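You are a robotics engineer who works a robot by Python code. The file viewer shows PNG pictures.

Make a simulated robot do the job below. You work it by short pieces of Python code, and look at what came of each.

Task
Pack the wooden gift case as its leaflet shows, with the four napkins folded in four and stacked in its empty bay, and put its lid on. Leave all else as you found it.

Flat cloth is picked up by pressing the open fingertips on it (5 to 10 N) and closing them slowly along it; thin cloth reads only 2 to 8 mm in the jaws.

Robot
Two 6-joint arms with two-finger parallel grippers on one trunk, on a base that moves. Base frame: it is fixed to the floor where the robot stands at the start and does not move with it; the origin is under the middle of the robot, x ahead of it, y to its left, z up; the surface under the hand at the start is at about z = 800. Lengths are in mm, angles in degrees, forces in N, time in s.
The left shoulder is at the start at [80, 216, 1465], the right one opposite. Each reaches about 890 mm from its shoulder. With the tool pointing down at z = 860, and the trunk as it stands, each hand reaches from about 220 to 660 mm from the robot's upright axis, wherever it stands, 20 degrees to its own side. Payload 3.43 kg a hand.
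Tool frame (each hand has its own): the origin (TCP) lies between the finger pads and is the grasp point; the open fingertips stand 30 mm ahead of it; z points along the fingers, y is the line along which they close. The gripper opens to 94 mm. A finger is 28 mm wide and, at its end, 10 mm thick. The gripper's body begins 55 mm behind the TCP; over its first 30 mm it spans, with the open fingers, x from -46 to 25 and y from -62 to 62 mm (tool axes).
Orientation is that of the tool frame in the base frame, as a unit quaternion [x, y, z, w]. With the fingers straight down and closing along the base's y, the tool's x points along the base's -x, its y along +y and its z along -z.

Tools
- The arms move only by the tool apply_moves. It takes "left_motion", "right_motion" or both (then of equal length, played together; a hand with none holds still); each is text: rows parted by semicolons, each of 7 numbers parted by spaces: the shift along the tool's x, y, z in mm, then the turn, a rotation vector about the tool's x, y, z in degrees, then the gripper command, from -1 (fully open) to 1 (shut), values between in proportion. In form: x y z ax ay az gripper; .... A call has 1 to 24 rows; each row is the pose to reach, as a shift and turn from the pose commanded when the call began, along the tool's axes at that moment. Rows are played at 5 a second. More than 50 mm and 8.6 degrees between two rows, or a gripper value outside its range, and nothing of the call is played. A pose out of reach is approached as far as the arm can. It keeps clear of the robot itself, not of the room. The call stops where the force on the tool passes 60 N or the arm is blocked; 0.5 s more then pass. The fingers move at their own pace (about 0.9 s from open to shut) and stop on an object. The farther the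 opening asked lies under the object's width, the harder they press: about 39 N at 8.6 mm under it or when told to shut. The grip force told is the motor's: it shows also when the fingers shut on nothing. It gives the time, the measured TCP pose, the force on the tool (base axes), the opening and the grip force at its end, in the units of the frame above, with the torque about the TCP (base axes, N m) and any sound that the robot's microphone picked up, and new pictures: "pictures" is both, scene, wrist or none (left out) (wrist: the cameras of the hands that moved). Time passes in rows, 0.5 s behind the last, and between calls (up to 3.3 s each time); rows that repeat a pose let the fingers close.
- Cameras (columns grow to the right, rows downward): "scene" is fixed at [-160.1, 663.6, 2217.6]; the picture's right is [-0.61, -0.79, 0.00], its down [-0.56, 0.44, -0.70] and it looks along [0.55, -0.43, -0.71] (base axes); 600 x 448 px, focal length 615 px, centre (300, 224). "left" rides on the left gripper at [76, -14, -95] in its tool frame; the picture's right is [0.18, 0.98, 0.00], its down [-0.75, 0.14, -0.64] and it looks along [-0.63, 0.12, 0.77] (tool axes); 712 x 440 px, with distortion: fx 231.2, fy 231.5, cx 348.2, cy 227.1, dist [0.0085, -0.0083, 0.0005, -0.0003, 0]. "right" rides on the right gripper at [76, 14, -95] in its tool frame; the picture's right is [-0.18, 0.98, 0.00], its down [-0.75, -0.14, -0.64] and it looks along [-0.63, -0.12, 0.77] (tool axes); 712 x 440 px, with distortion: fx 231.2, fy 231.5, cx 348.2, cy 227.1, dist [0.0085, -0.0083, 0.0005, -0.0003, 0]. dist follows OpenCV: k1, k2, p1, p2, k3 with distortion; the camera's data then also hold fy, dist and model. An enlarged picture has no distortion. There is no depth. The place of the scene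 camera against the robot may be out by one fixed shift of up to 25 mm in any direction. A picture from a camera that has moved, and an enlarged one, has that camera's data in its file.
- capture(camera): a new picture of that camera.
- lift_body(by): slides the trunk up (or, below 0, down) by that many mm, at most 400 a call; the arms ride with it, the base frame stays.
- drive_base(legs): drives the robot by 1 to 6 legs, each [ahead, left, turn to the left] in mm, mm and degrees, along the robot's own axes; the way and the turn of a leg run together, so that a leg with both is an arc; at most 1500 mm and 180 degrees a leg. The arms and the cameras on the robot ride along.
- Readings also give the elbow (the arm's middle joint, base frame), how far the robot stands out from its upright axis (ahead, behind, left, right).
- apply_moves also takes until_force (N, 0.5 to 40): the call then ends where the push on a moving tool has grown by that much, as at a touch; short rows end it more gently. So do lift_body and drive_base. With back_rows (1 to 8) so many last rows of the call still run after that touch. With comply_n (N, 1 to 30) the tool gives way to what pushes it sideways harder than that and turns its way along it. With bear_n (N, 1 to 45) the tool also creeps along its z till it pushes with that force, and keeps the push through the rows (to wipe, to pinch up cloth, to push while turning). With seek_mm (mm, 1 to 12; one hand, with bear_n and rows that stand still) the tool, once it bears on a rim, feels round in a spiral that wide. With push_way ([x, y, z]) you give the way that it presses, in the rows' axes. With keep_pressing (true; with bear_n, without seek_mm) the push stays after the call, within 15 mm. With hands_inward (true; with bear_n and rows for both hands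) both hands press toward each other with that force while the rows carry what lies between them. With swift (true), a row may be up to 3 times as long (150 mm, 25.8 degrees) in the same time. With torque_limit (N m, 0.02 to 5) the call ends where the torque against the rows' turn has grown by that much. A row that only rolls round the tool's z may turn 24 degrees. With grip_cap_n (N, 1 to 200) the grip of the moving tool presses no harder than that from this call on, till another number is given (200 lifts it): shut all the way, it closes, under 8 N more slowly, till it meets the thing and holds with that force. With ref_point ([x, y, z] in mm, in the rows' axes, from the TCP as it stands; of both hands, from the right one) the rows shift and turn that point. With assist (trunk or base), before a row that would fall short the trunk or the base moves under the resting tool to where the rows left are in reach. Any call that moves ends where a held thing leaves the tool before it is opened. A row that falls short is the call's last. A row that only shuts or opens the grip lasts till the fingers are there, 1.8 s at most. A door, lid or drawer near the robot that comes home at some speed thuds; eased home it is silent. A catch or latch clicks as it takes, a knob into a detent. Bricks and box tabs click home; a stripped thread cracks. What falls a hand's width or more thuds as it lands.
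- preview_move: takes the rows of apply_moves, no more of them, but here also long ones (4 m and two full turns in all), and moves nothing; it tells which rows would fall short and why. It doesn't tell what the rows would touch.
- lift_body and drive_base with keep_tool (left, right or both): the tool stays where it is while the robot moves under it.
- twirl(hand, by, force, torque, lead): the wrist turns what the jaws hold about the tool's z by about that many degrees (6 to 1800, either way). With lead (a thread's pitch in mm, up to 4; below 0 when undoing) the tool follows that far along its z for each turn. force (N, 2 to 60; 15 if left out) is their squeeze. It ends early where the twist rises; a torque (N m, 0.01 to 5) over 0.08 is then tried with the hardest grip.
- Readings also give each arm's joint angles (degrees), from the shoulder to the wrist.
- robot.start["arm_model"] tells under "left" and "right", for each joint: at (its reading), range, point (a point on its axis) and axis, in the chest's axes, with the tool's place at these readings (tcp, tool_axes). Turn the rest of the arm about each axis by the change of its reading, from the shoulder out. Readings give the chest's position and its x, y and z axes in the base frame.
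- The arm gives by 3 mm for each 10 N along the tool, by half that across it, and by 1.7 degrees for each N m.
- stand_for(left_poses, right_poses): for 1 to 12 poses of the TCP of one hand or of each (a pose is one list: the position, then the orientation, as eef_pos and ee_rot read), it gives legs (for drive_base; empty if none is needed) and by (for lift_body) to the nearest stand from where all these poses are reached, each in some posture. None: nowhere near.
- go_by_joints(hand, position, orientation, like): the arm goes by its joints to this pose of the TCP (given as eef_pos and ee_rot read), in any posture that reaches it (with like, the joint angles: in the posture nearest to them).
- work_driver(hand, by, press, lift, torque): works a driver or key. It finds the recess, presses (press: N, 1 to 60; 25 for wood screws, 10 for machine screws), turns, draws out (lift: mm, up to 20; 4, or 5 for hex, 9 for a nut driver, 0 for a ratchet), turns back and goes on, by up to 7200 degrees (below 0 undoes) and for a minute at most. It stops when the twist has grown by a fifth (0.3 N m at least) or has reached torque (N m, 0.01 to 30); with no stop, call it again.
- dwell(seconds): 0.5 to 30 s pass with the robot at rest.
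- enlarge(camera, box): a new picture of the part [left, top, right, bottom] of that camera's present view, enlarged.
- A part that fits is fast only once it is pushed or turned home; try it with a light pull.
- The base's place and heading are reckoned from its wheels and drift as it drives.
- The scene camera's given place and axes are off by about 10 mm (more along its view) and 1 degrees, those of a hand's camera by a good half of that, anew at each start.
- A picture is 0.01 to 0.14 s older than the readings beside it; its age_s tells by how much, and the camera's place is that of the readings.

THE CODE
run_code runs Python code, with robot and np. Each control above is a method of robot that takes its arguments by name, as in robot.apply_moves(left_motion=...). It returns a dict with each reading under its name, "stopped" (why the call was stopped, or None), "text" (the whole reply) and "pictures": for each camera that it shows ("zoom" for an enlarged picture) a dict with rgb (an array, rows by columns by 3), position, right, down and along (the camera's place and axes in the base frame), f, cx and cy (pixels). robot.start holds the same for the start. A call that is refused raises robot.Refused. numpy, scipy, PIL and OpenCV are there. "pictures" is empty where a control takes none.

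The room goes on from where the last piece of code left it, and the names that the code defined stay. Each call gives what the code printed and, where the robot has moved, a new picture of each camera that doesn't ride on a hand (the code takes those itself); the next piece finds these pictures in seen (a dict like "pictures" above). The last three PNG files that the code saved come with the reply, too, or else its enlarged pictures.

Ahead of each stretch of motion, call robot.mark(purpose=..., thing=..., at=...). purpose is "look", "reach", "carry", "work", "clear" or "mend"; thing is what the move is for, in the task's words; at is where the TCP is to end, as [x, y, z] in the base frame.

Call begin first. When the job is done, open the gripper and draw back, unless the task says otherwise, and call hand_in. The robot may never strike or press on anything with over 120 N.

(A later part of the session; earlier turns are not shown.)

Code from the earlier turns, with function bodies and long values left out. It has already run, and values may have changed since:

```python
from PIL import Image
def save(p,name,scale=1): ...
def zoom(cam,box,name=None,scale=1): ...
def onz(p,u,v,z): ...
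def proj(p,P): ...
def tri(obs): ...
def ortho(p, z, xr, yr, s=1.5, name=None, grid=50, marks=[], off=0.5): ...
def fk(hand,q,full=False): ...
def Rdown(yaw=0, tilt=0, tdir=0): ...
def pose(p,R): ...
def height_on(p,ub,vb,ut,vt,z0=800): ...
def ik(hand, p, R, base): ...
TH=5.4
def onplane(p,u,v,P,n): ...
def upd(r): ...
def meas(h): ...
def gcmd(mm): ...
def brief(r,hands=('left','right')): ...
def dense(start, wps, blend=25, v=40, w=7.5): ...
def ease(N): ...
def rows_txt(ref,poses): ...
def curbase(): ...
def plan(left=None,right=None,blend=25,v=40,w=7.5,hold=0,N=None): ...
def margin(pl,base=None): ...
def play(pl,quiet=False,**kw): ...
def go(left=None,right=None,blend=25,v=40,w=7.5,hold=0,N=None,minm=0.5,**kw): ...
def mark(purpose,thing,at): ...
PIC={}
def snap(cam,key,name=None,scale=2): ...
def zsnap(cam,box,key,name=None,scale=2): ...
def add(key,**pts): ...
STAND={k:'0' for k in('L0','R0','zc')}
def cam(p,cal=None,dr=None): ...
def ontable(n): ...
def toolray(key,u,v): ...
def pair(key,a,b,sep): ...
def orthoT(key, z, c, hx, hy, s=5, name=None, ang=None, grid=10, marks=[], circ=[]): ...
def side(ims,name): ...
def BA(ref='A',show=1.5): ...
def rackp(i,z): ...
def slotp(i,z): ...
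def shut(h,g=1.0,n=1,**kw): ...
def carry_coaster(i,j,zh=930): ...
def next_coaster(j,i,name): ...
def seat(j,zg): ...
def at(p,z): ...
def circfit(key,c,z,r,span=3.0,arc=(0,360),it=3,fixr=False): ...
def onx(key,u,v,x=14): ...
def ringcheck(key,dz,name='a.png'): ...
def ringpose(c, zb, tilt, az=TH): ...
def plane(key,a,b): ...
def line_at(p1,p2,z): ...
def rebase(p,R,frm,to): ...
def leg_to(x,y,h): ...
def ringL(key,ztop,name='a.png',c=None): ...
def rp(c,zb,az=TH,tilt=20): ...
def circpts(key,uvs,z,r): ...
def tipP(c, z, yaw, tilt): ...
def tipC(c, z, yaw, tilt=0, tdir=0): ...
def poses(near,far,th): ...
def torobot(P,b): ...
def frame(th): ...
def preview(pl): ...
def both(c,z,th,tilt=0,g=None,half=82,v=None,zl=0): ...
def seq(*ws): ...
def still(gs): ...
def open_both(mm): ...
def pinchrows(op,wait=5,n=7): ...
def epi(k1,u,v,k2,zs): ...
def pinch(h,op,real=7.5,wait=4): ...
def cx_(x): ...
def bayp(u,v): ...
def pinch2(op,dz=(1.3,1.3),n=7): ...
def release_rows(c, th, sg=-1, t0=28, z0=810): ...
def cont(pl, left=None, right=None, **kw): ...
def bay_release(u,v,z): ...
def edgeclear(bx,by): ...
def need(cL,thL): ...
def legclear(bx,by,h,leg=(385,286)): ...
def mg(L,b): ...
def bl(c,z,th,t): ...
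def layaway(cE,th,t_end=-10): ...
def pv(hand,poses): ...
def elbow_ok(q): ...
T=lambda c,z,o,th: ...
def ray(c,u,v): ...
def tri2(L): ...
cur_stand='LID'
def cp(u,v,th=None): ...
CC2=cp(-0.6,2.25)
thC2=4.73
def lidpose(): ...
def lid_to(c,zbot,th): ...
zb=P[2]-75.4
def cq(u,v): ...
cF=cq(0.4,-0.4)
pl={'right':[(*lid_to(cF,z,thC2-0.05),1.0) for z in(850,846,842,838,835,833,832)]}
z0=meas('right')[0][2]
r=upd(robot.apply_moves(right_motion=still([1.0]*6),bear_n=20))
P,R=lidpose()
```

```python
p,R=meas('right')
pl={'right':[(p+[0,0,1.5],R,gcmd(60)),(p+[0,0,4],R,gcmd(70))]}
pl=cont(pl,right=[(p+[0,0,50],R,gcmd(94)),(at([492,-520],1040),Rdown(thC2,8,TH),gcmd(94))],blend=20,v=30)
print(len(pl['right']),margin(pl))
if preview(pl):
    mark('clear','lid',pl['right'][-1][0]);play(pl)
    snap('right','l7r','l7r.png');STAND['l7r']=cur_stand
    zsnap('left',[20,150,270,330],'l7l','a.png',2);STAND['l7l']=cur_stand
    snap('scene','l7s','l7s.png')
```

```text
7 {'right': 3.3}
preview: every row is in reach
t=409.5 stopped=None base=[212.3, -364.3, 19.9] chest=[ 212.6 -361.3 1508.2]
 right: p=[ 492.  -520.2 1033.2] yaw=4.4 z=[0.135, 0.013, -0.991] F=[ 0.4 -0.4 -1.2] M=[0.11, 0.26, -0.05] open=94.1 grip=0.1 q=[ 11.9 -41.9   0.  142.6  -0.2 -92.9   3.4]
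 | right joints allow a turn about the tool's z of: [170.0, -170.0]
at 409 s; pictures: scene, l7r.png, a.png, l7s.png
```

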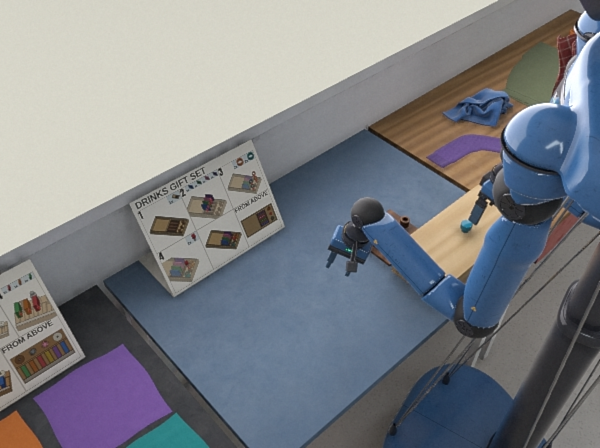

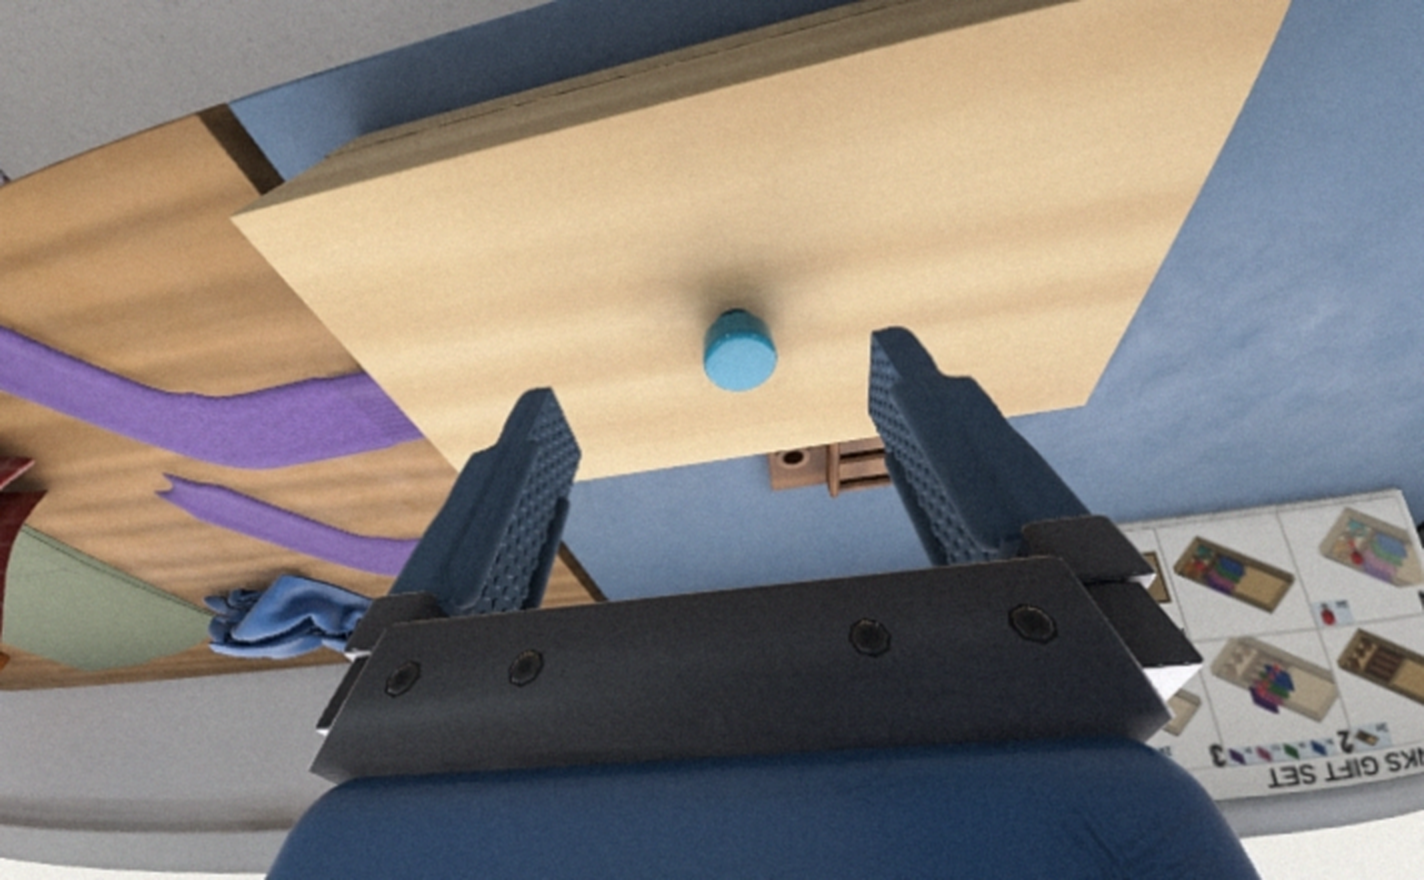

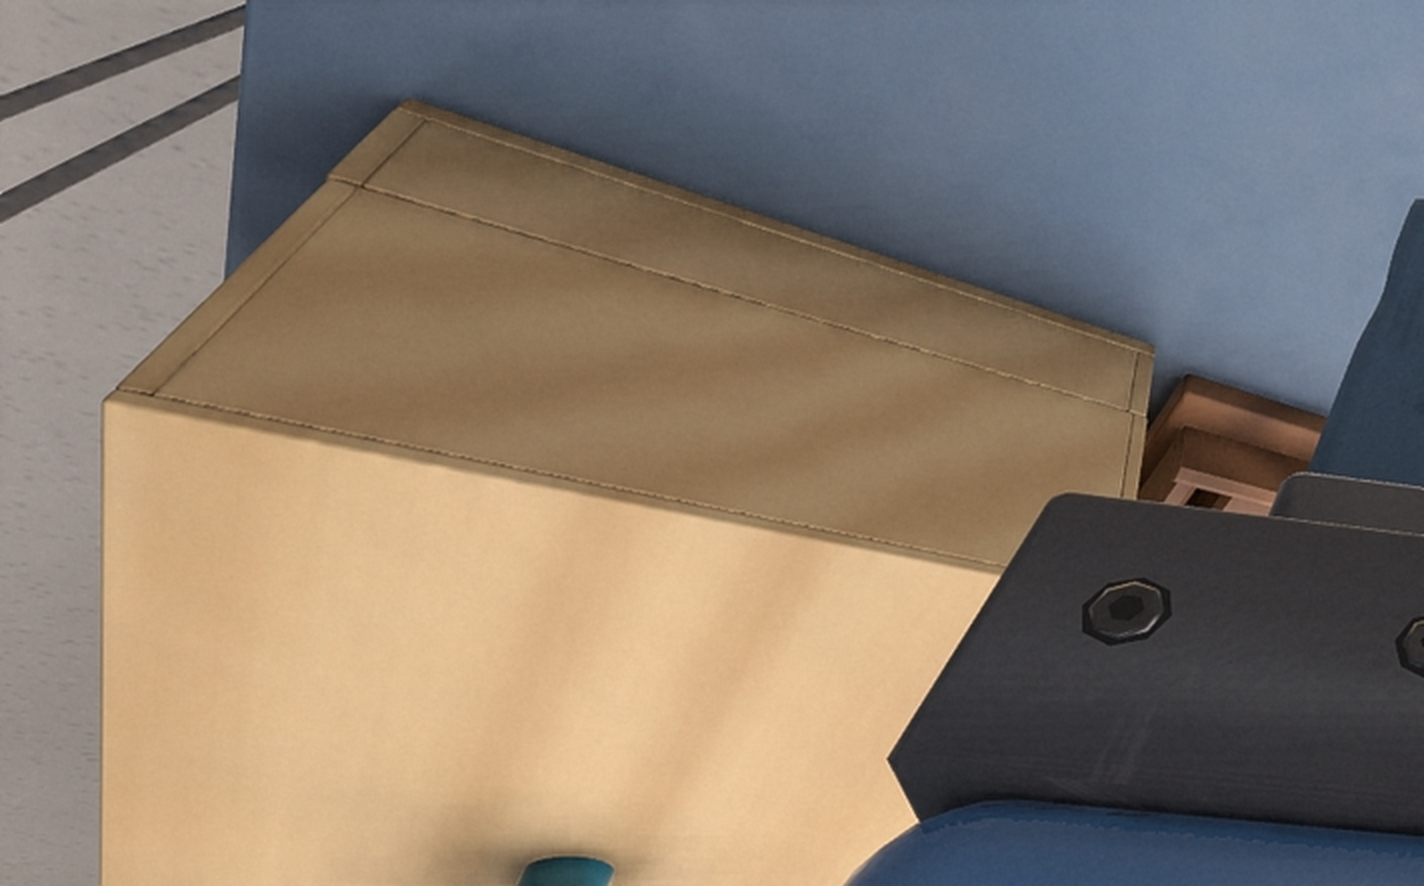

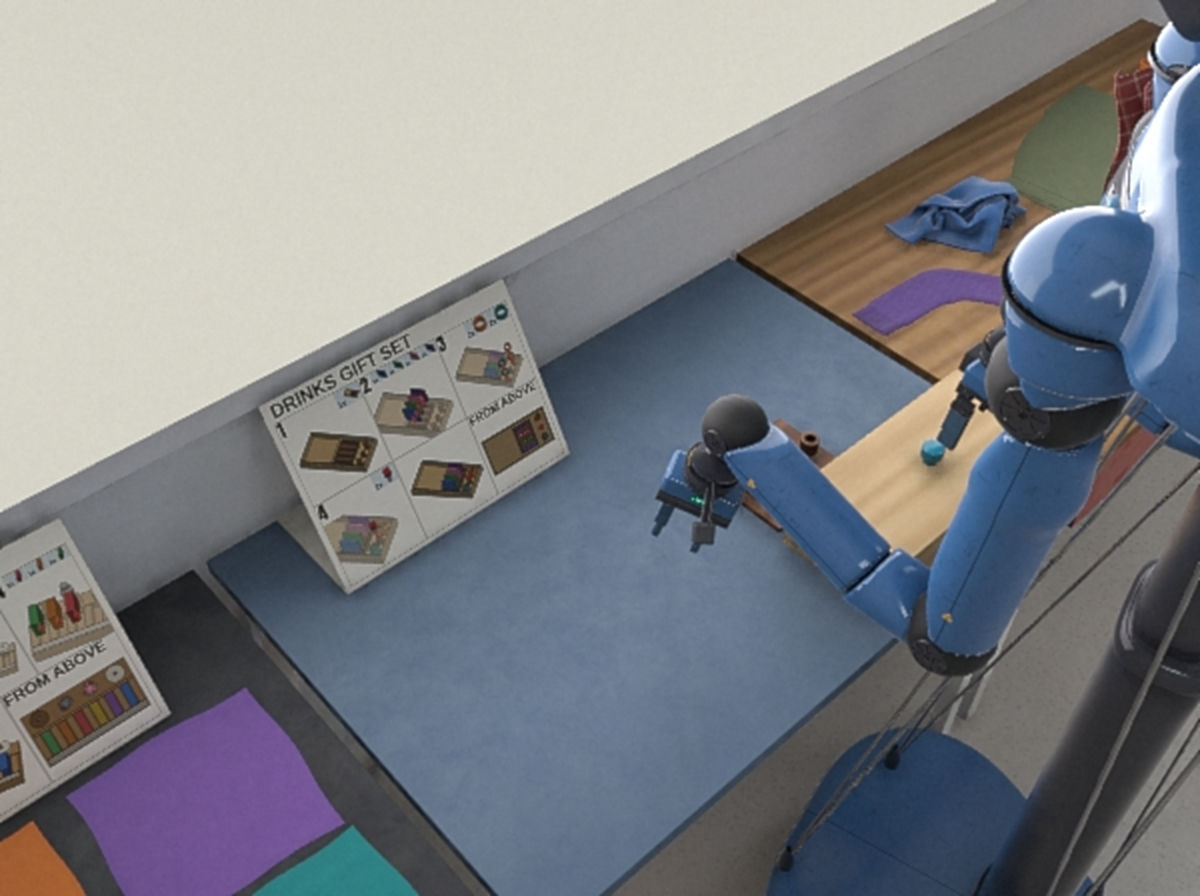

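```python
zsnap('right',[100,30,260,130],'l7z','a.png',2)
A=Image.fromarray(robot.start['pictures']['scene']['rgb']).resize((900,672),Image.LANCZOS);B=Image.fromarray(PIC['l7s']['rgb']).resize((900,672),Image.LANCZOS)
side([A,B],'b.png')
orthoT('l7r',911.4,CC2,125,230,3,'o.png',thC2,20)
```

```text
at 409 s; pictures: a.png, b.png, o.png
```

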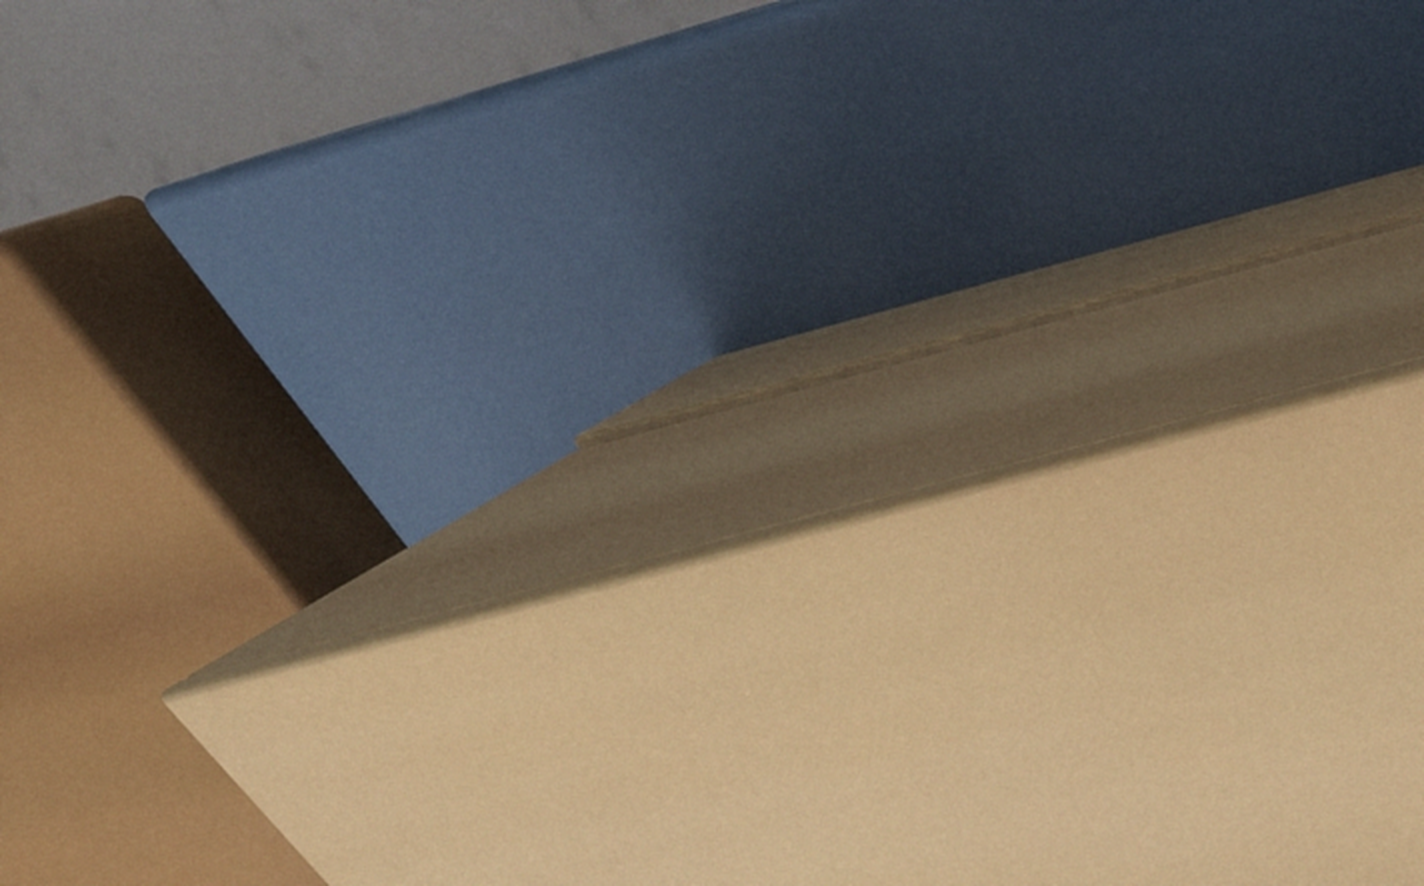

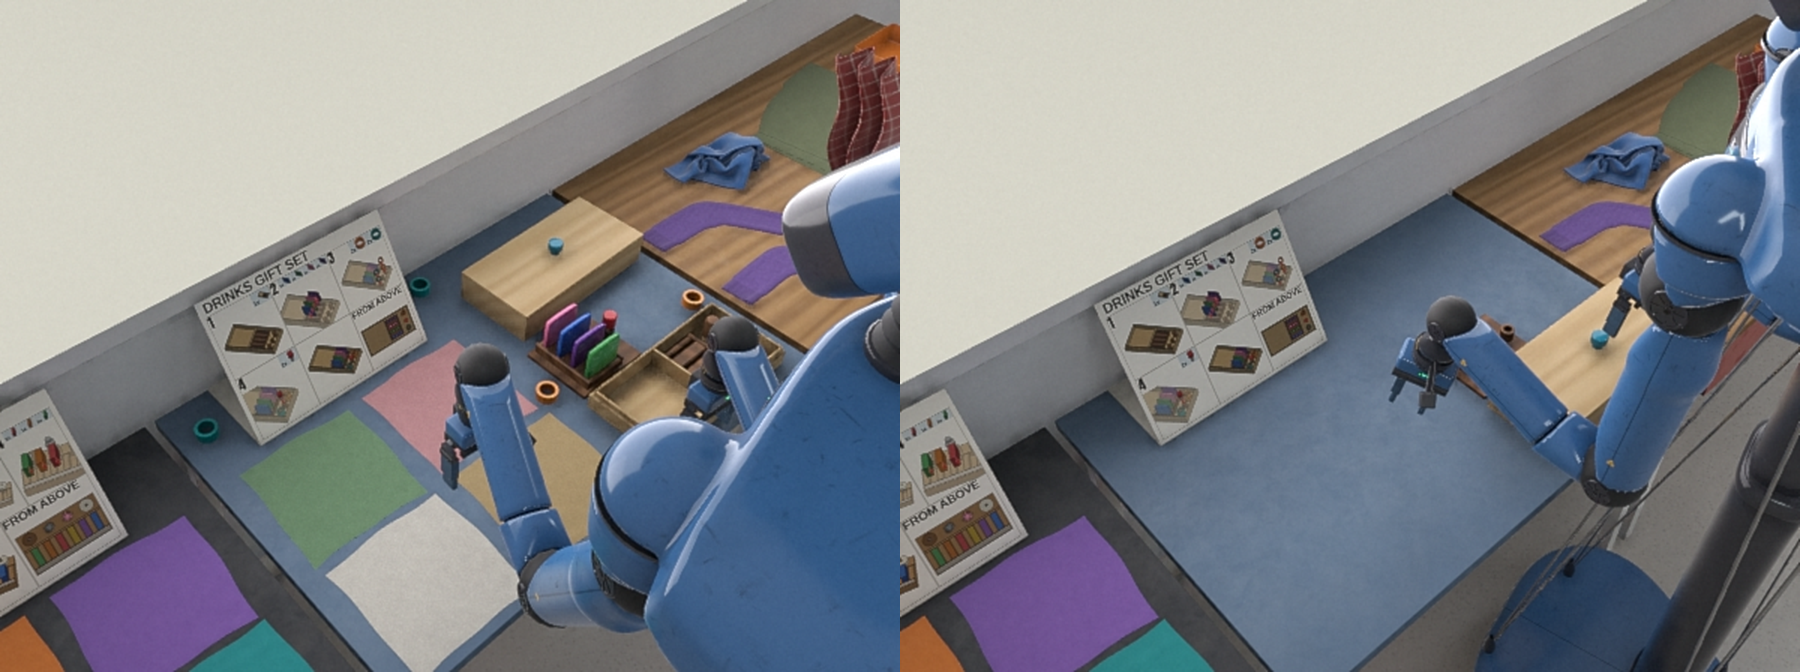

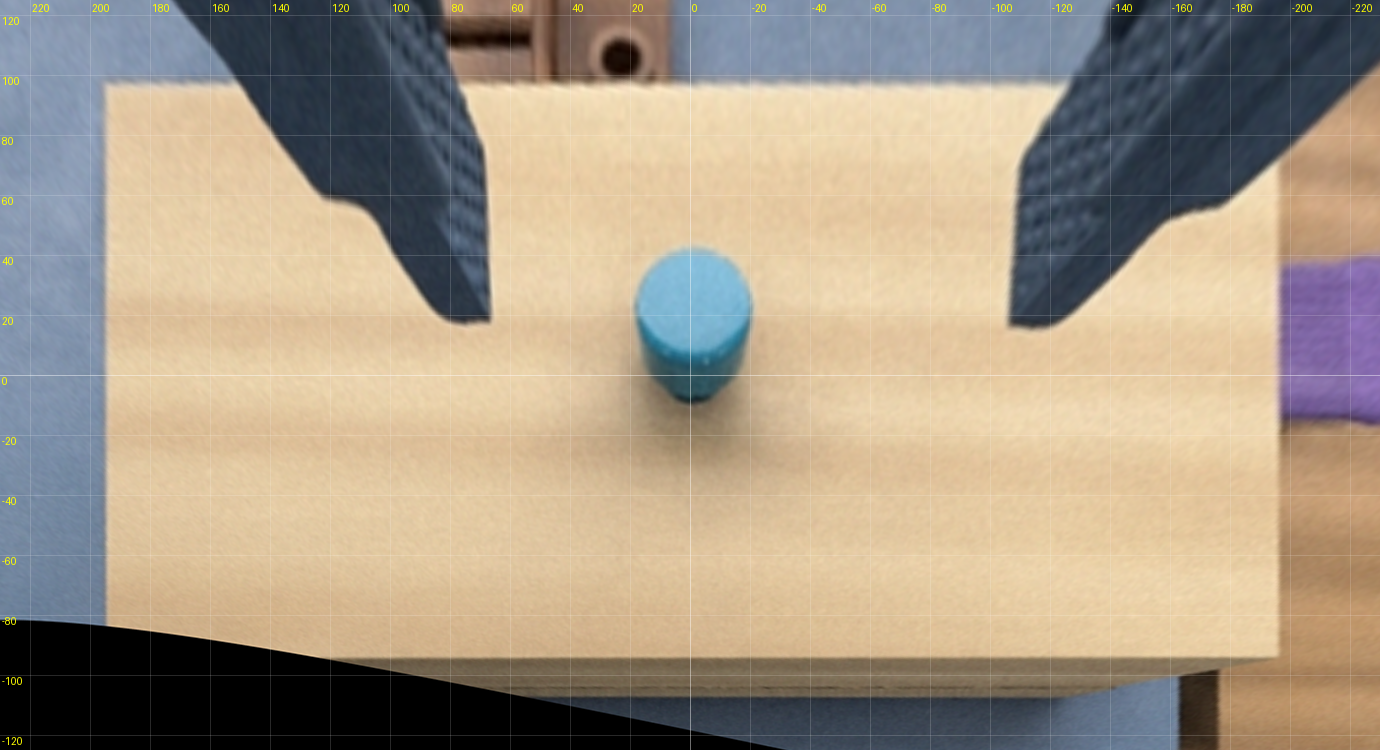

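```python
mark('clear','lid',meas('right')[0]-120*np.array([np.cos(np.radians(20)),np.sin(np.radians(20)),0]))
r=upd(robot.drive_base(legs=[[-120,0,0]]));brief(r,['left','right'])
snap('right','end','end.png')
```

```text
t=411.3 stopped=None base=[94.0, -401.2, 19.9] chest=[  95.2 -403.3 1508.2]
 left: p=[ 461.  -104.3 1039.5] yaw=-55.3 z=[0.246, 0.092, -0.965] F=[-3.9  4.2  6.8] M=[-1.03, -0.72, -0.17] open=41.9 grip=0.1 q=[-10.5  -4.2   0.  117.7  -2.9 -98.7 -65.7]
 right: p=[ 375.4 -562.2 1033.4] yaw=4.4 z=[0.137, 0.013, -0.99] F=[-0.1 -1.4 -0.9] M=[0.21, 0.02, -0.08] open=94.1 grip=0.0 q=[ 11.9 -41.8   0.  142.5  -0.3 -93.    3.4]
at 411 s; pictures: scene, end.png
```

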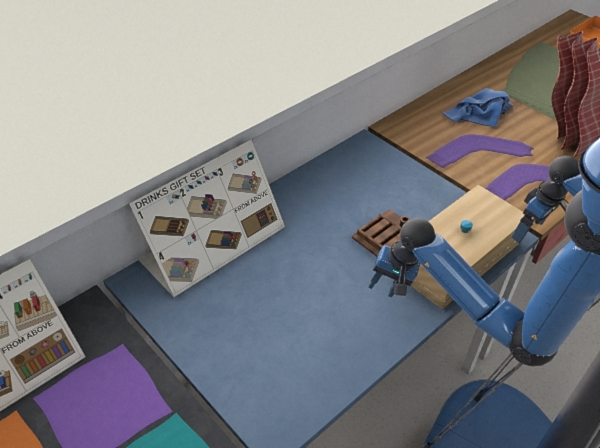

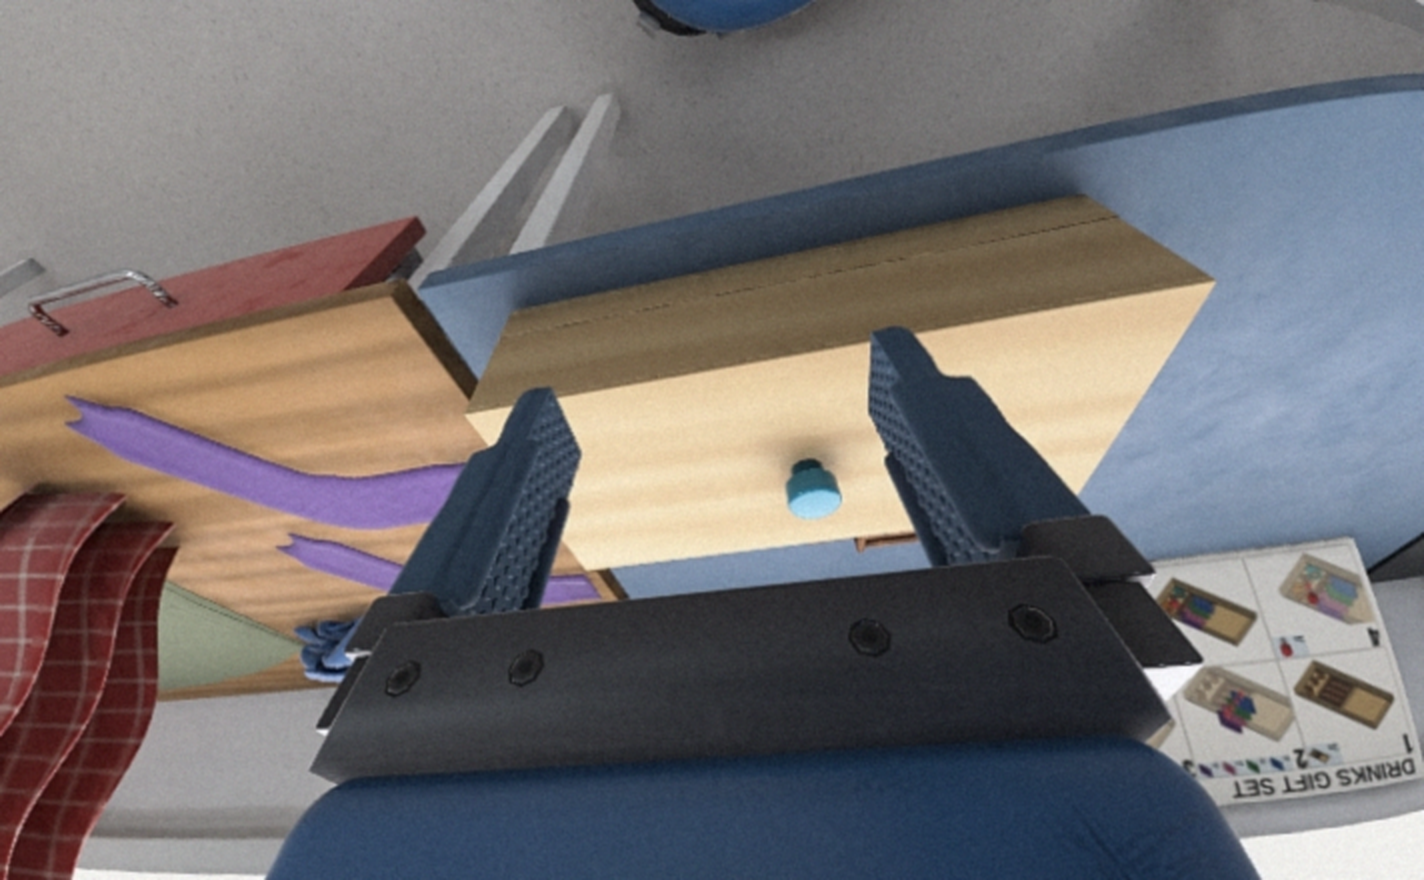

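```python
from PIL import Image
r = robot.capture(camera="scene")
p = r["pictures"]["scene"]["rgb"]
Image.fromarray(np.asarray(p).astype(np.uint8)).resize((1200,896), Image.LANCZOS).save("final_scene.png")
print(r.get("text","")[:800])
```

```text
taken
at 411 s; pictures: final_scene.png
```

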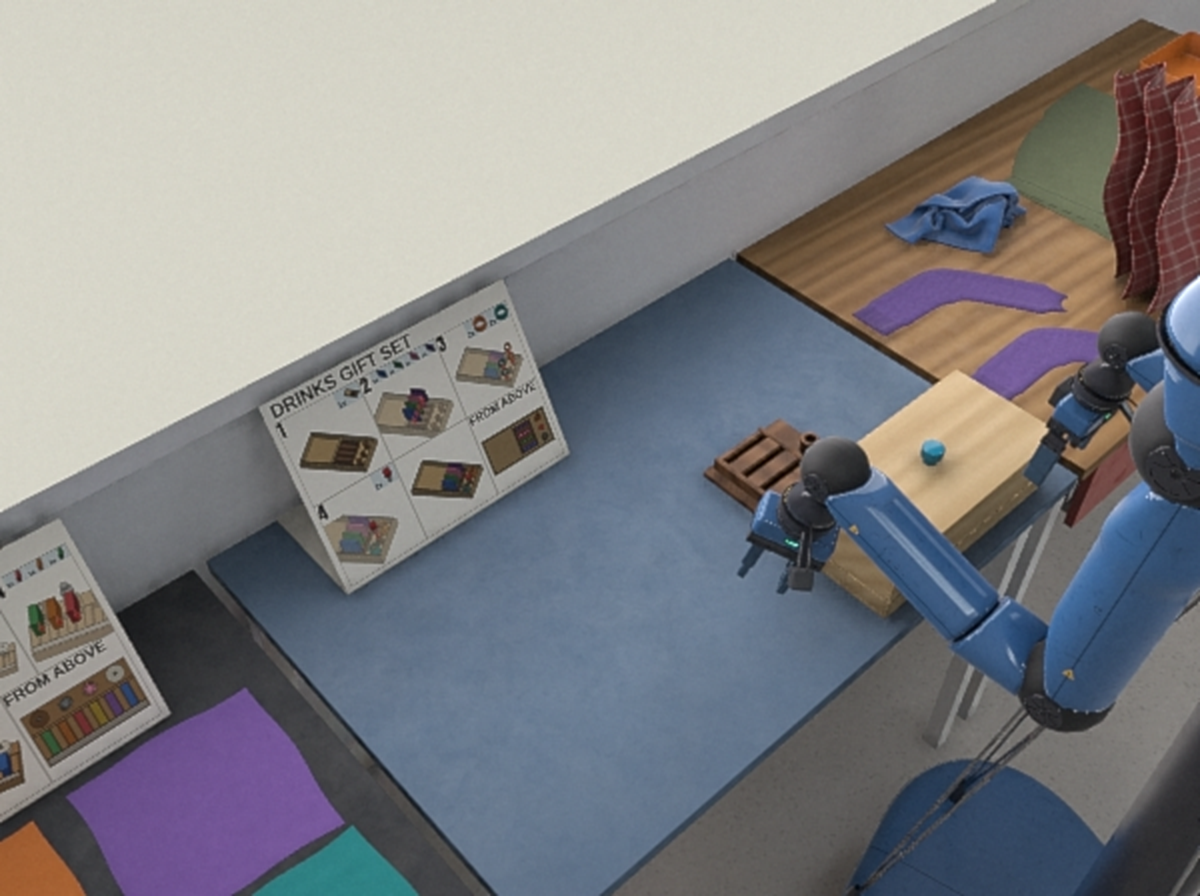

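```python
for name, box in [("leaf",[125,135,290,300]),("step1",[130,180,210,250]),("rack",[340,170,540,320])]:
    r = robot.enlarge(camera="scene", box=box)
    p = r["pictures"]["zoom"]["rgb"]
    im = Image.fromarray(np.asarray(p).astype(np.uint8))
    print(name, im.size)
    im.resize((int(im.size[0]*1.6), int(im.size[1]*1.6)), Image.LANCZOS).save(f"chk_{name}.png")
```

```text
leaf (600, 448)
step1 (600, 448)
rack (600, 448)
at 411 s; pictures: chk_leaf.png, chk_step1.png, chk_rack.png
```

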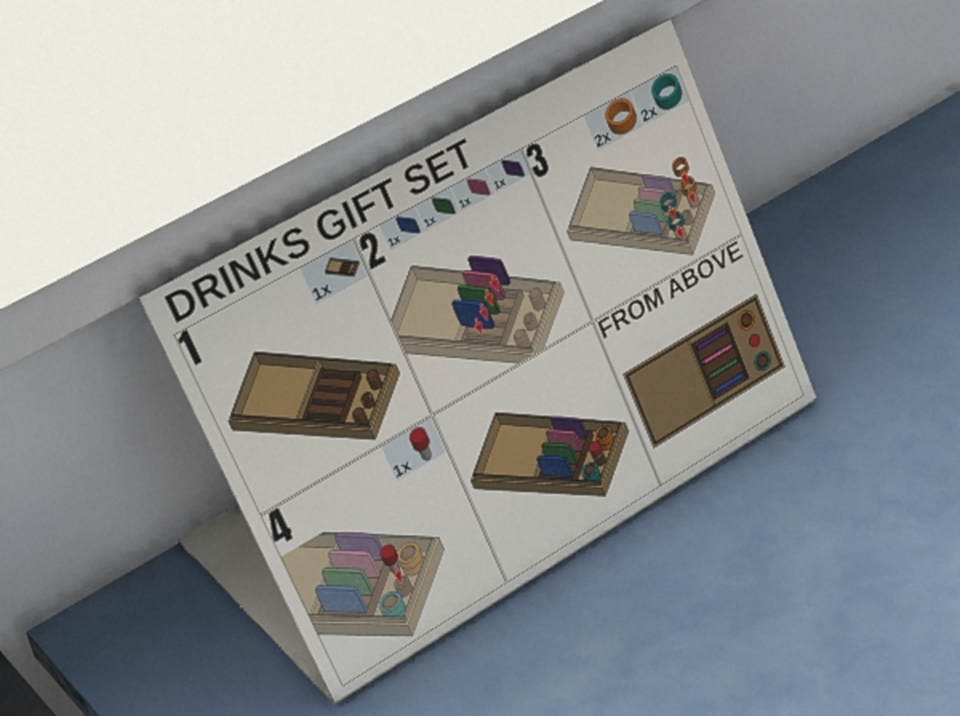

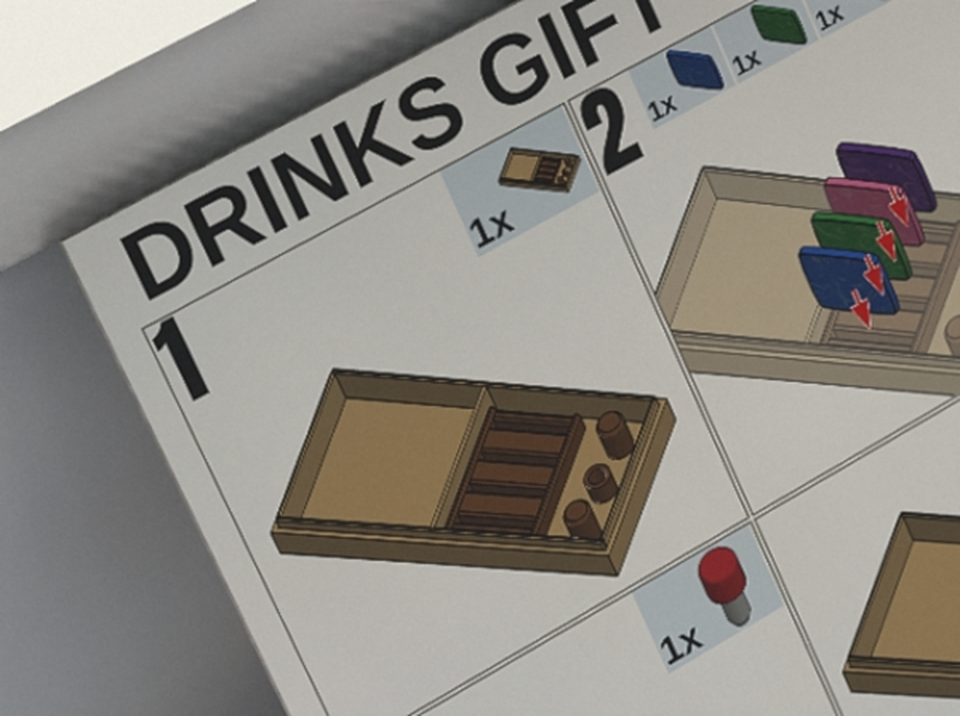

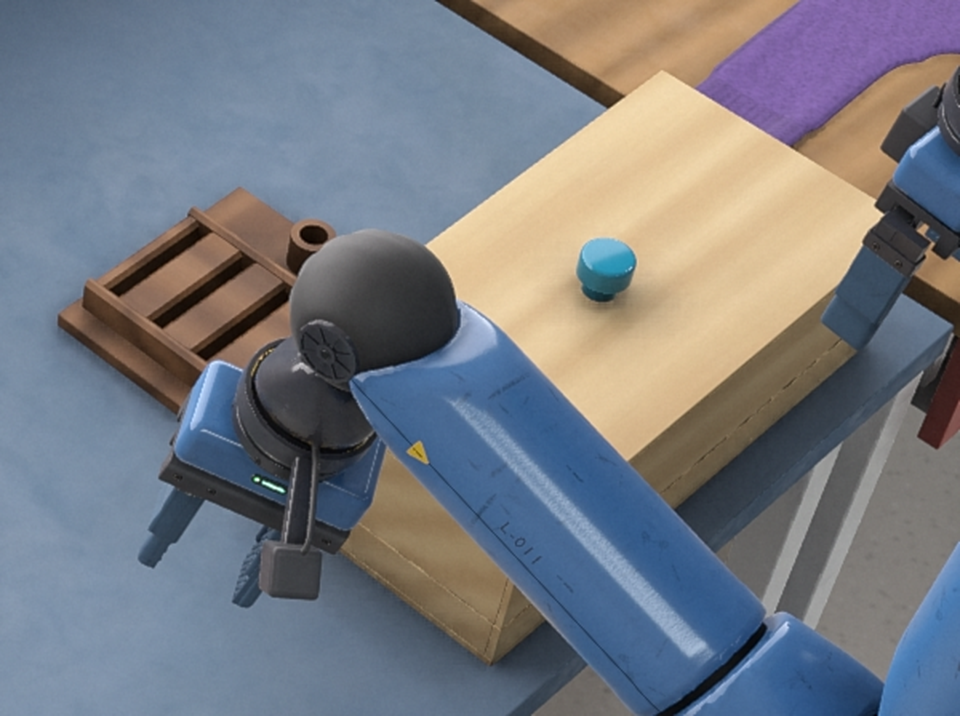

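Request:
hand_in()

```text
Handed in.
```

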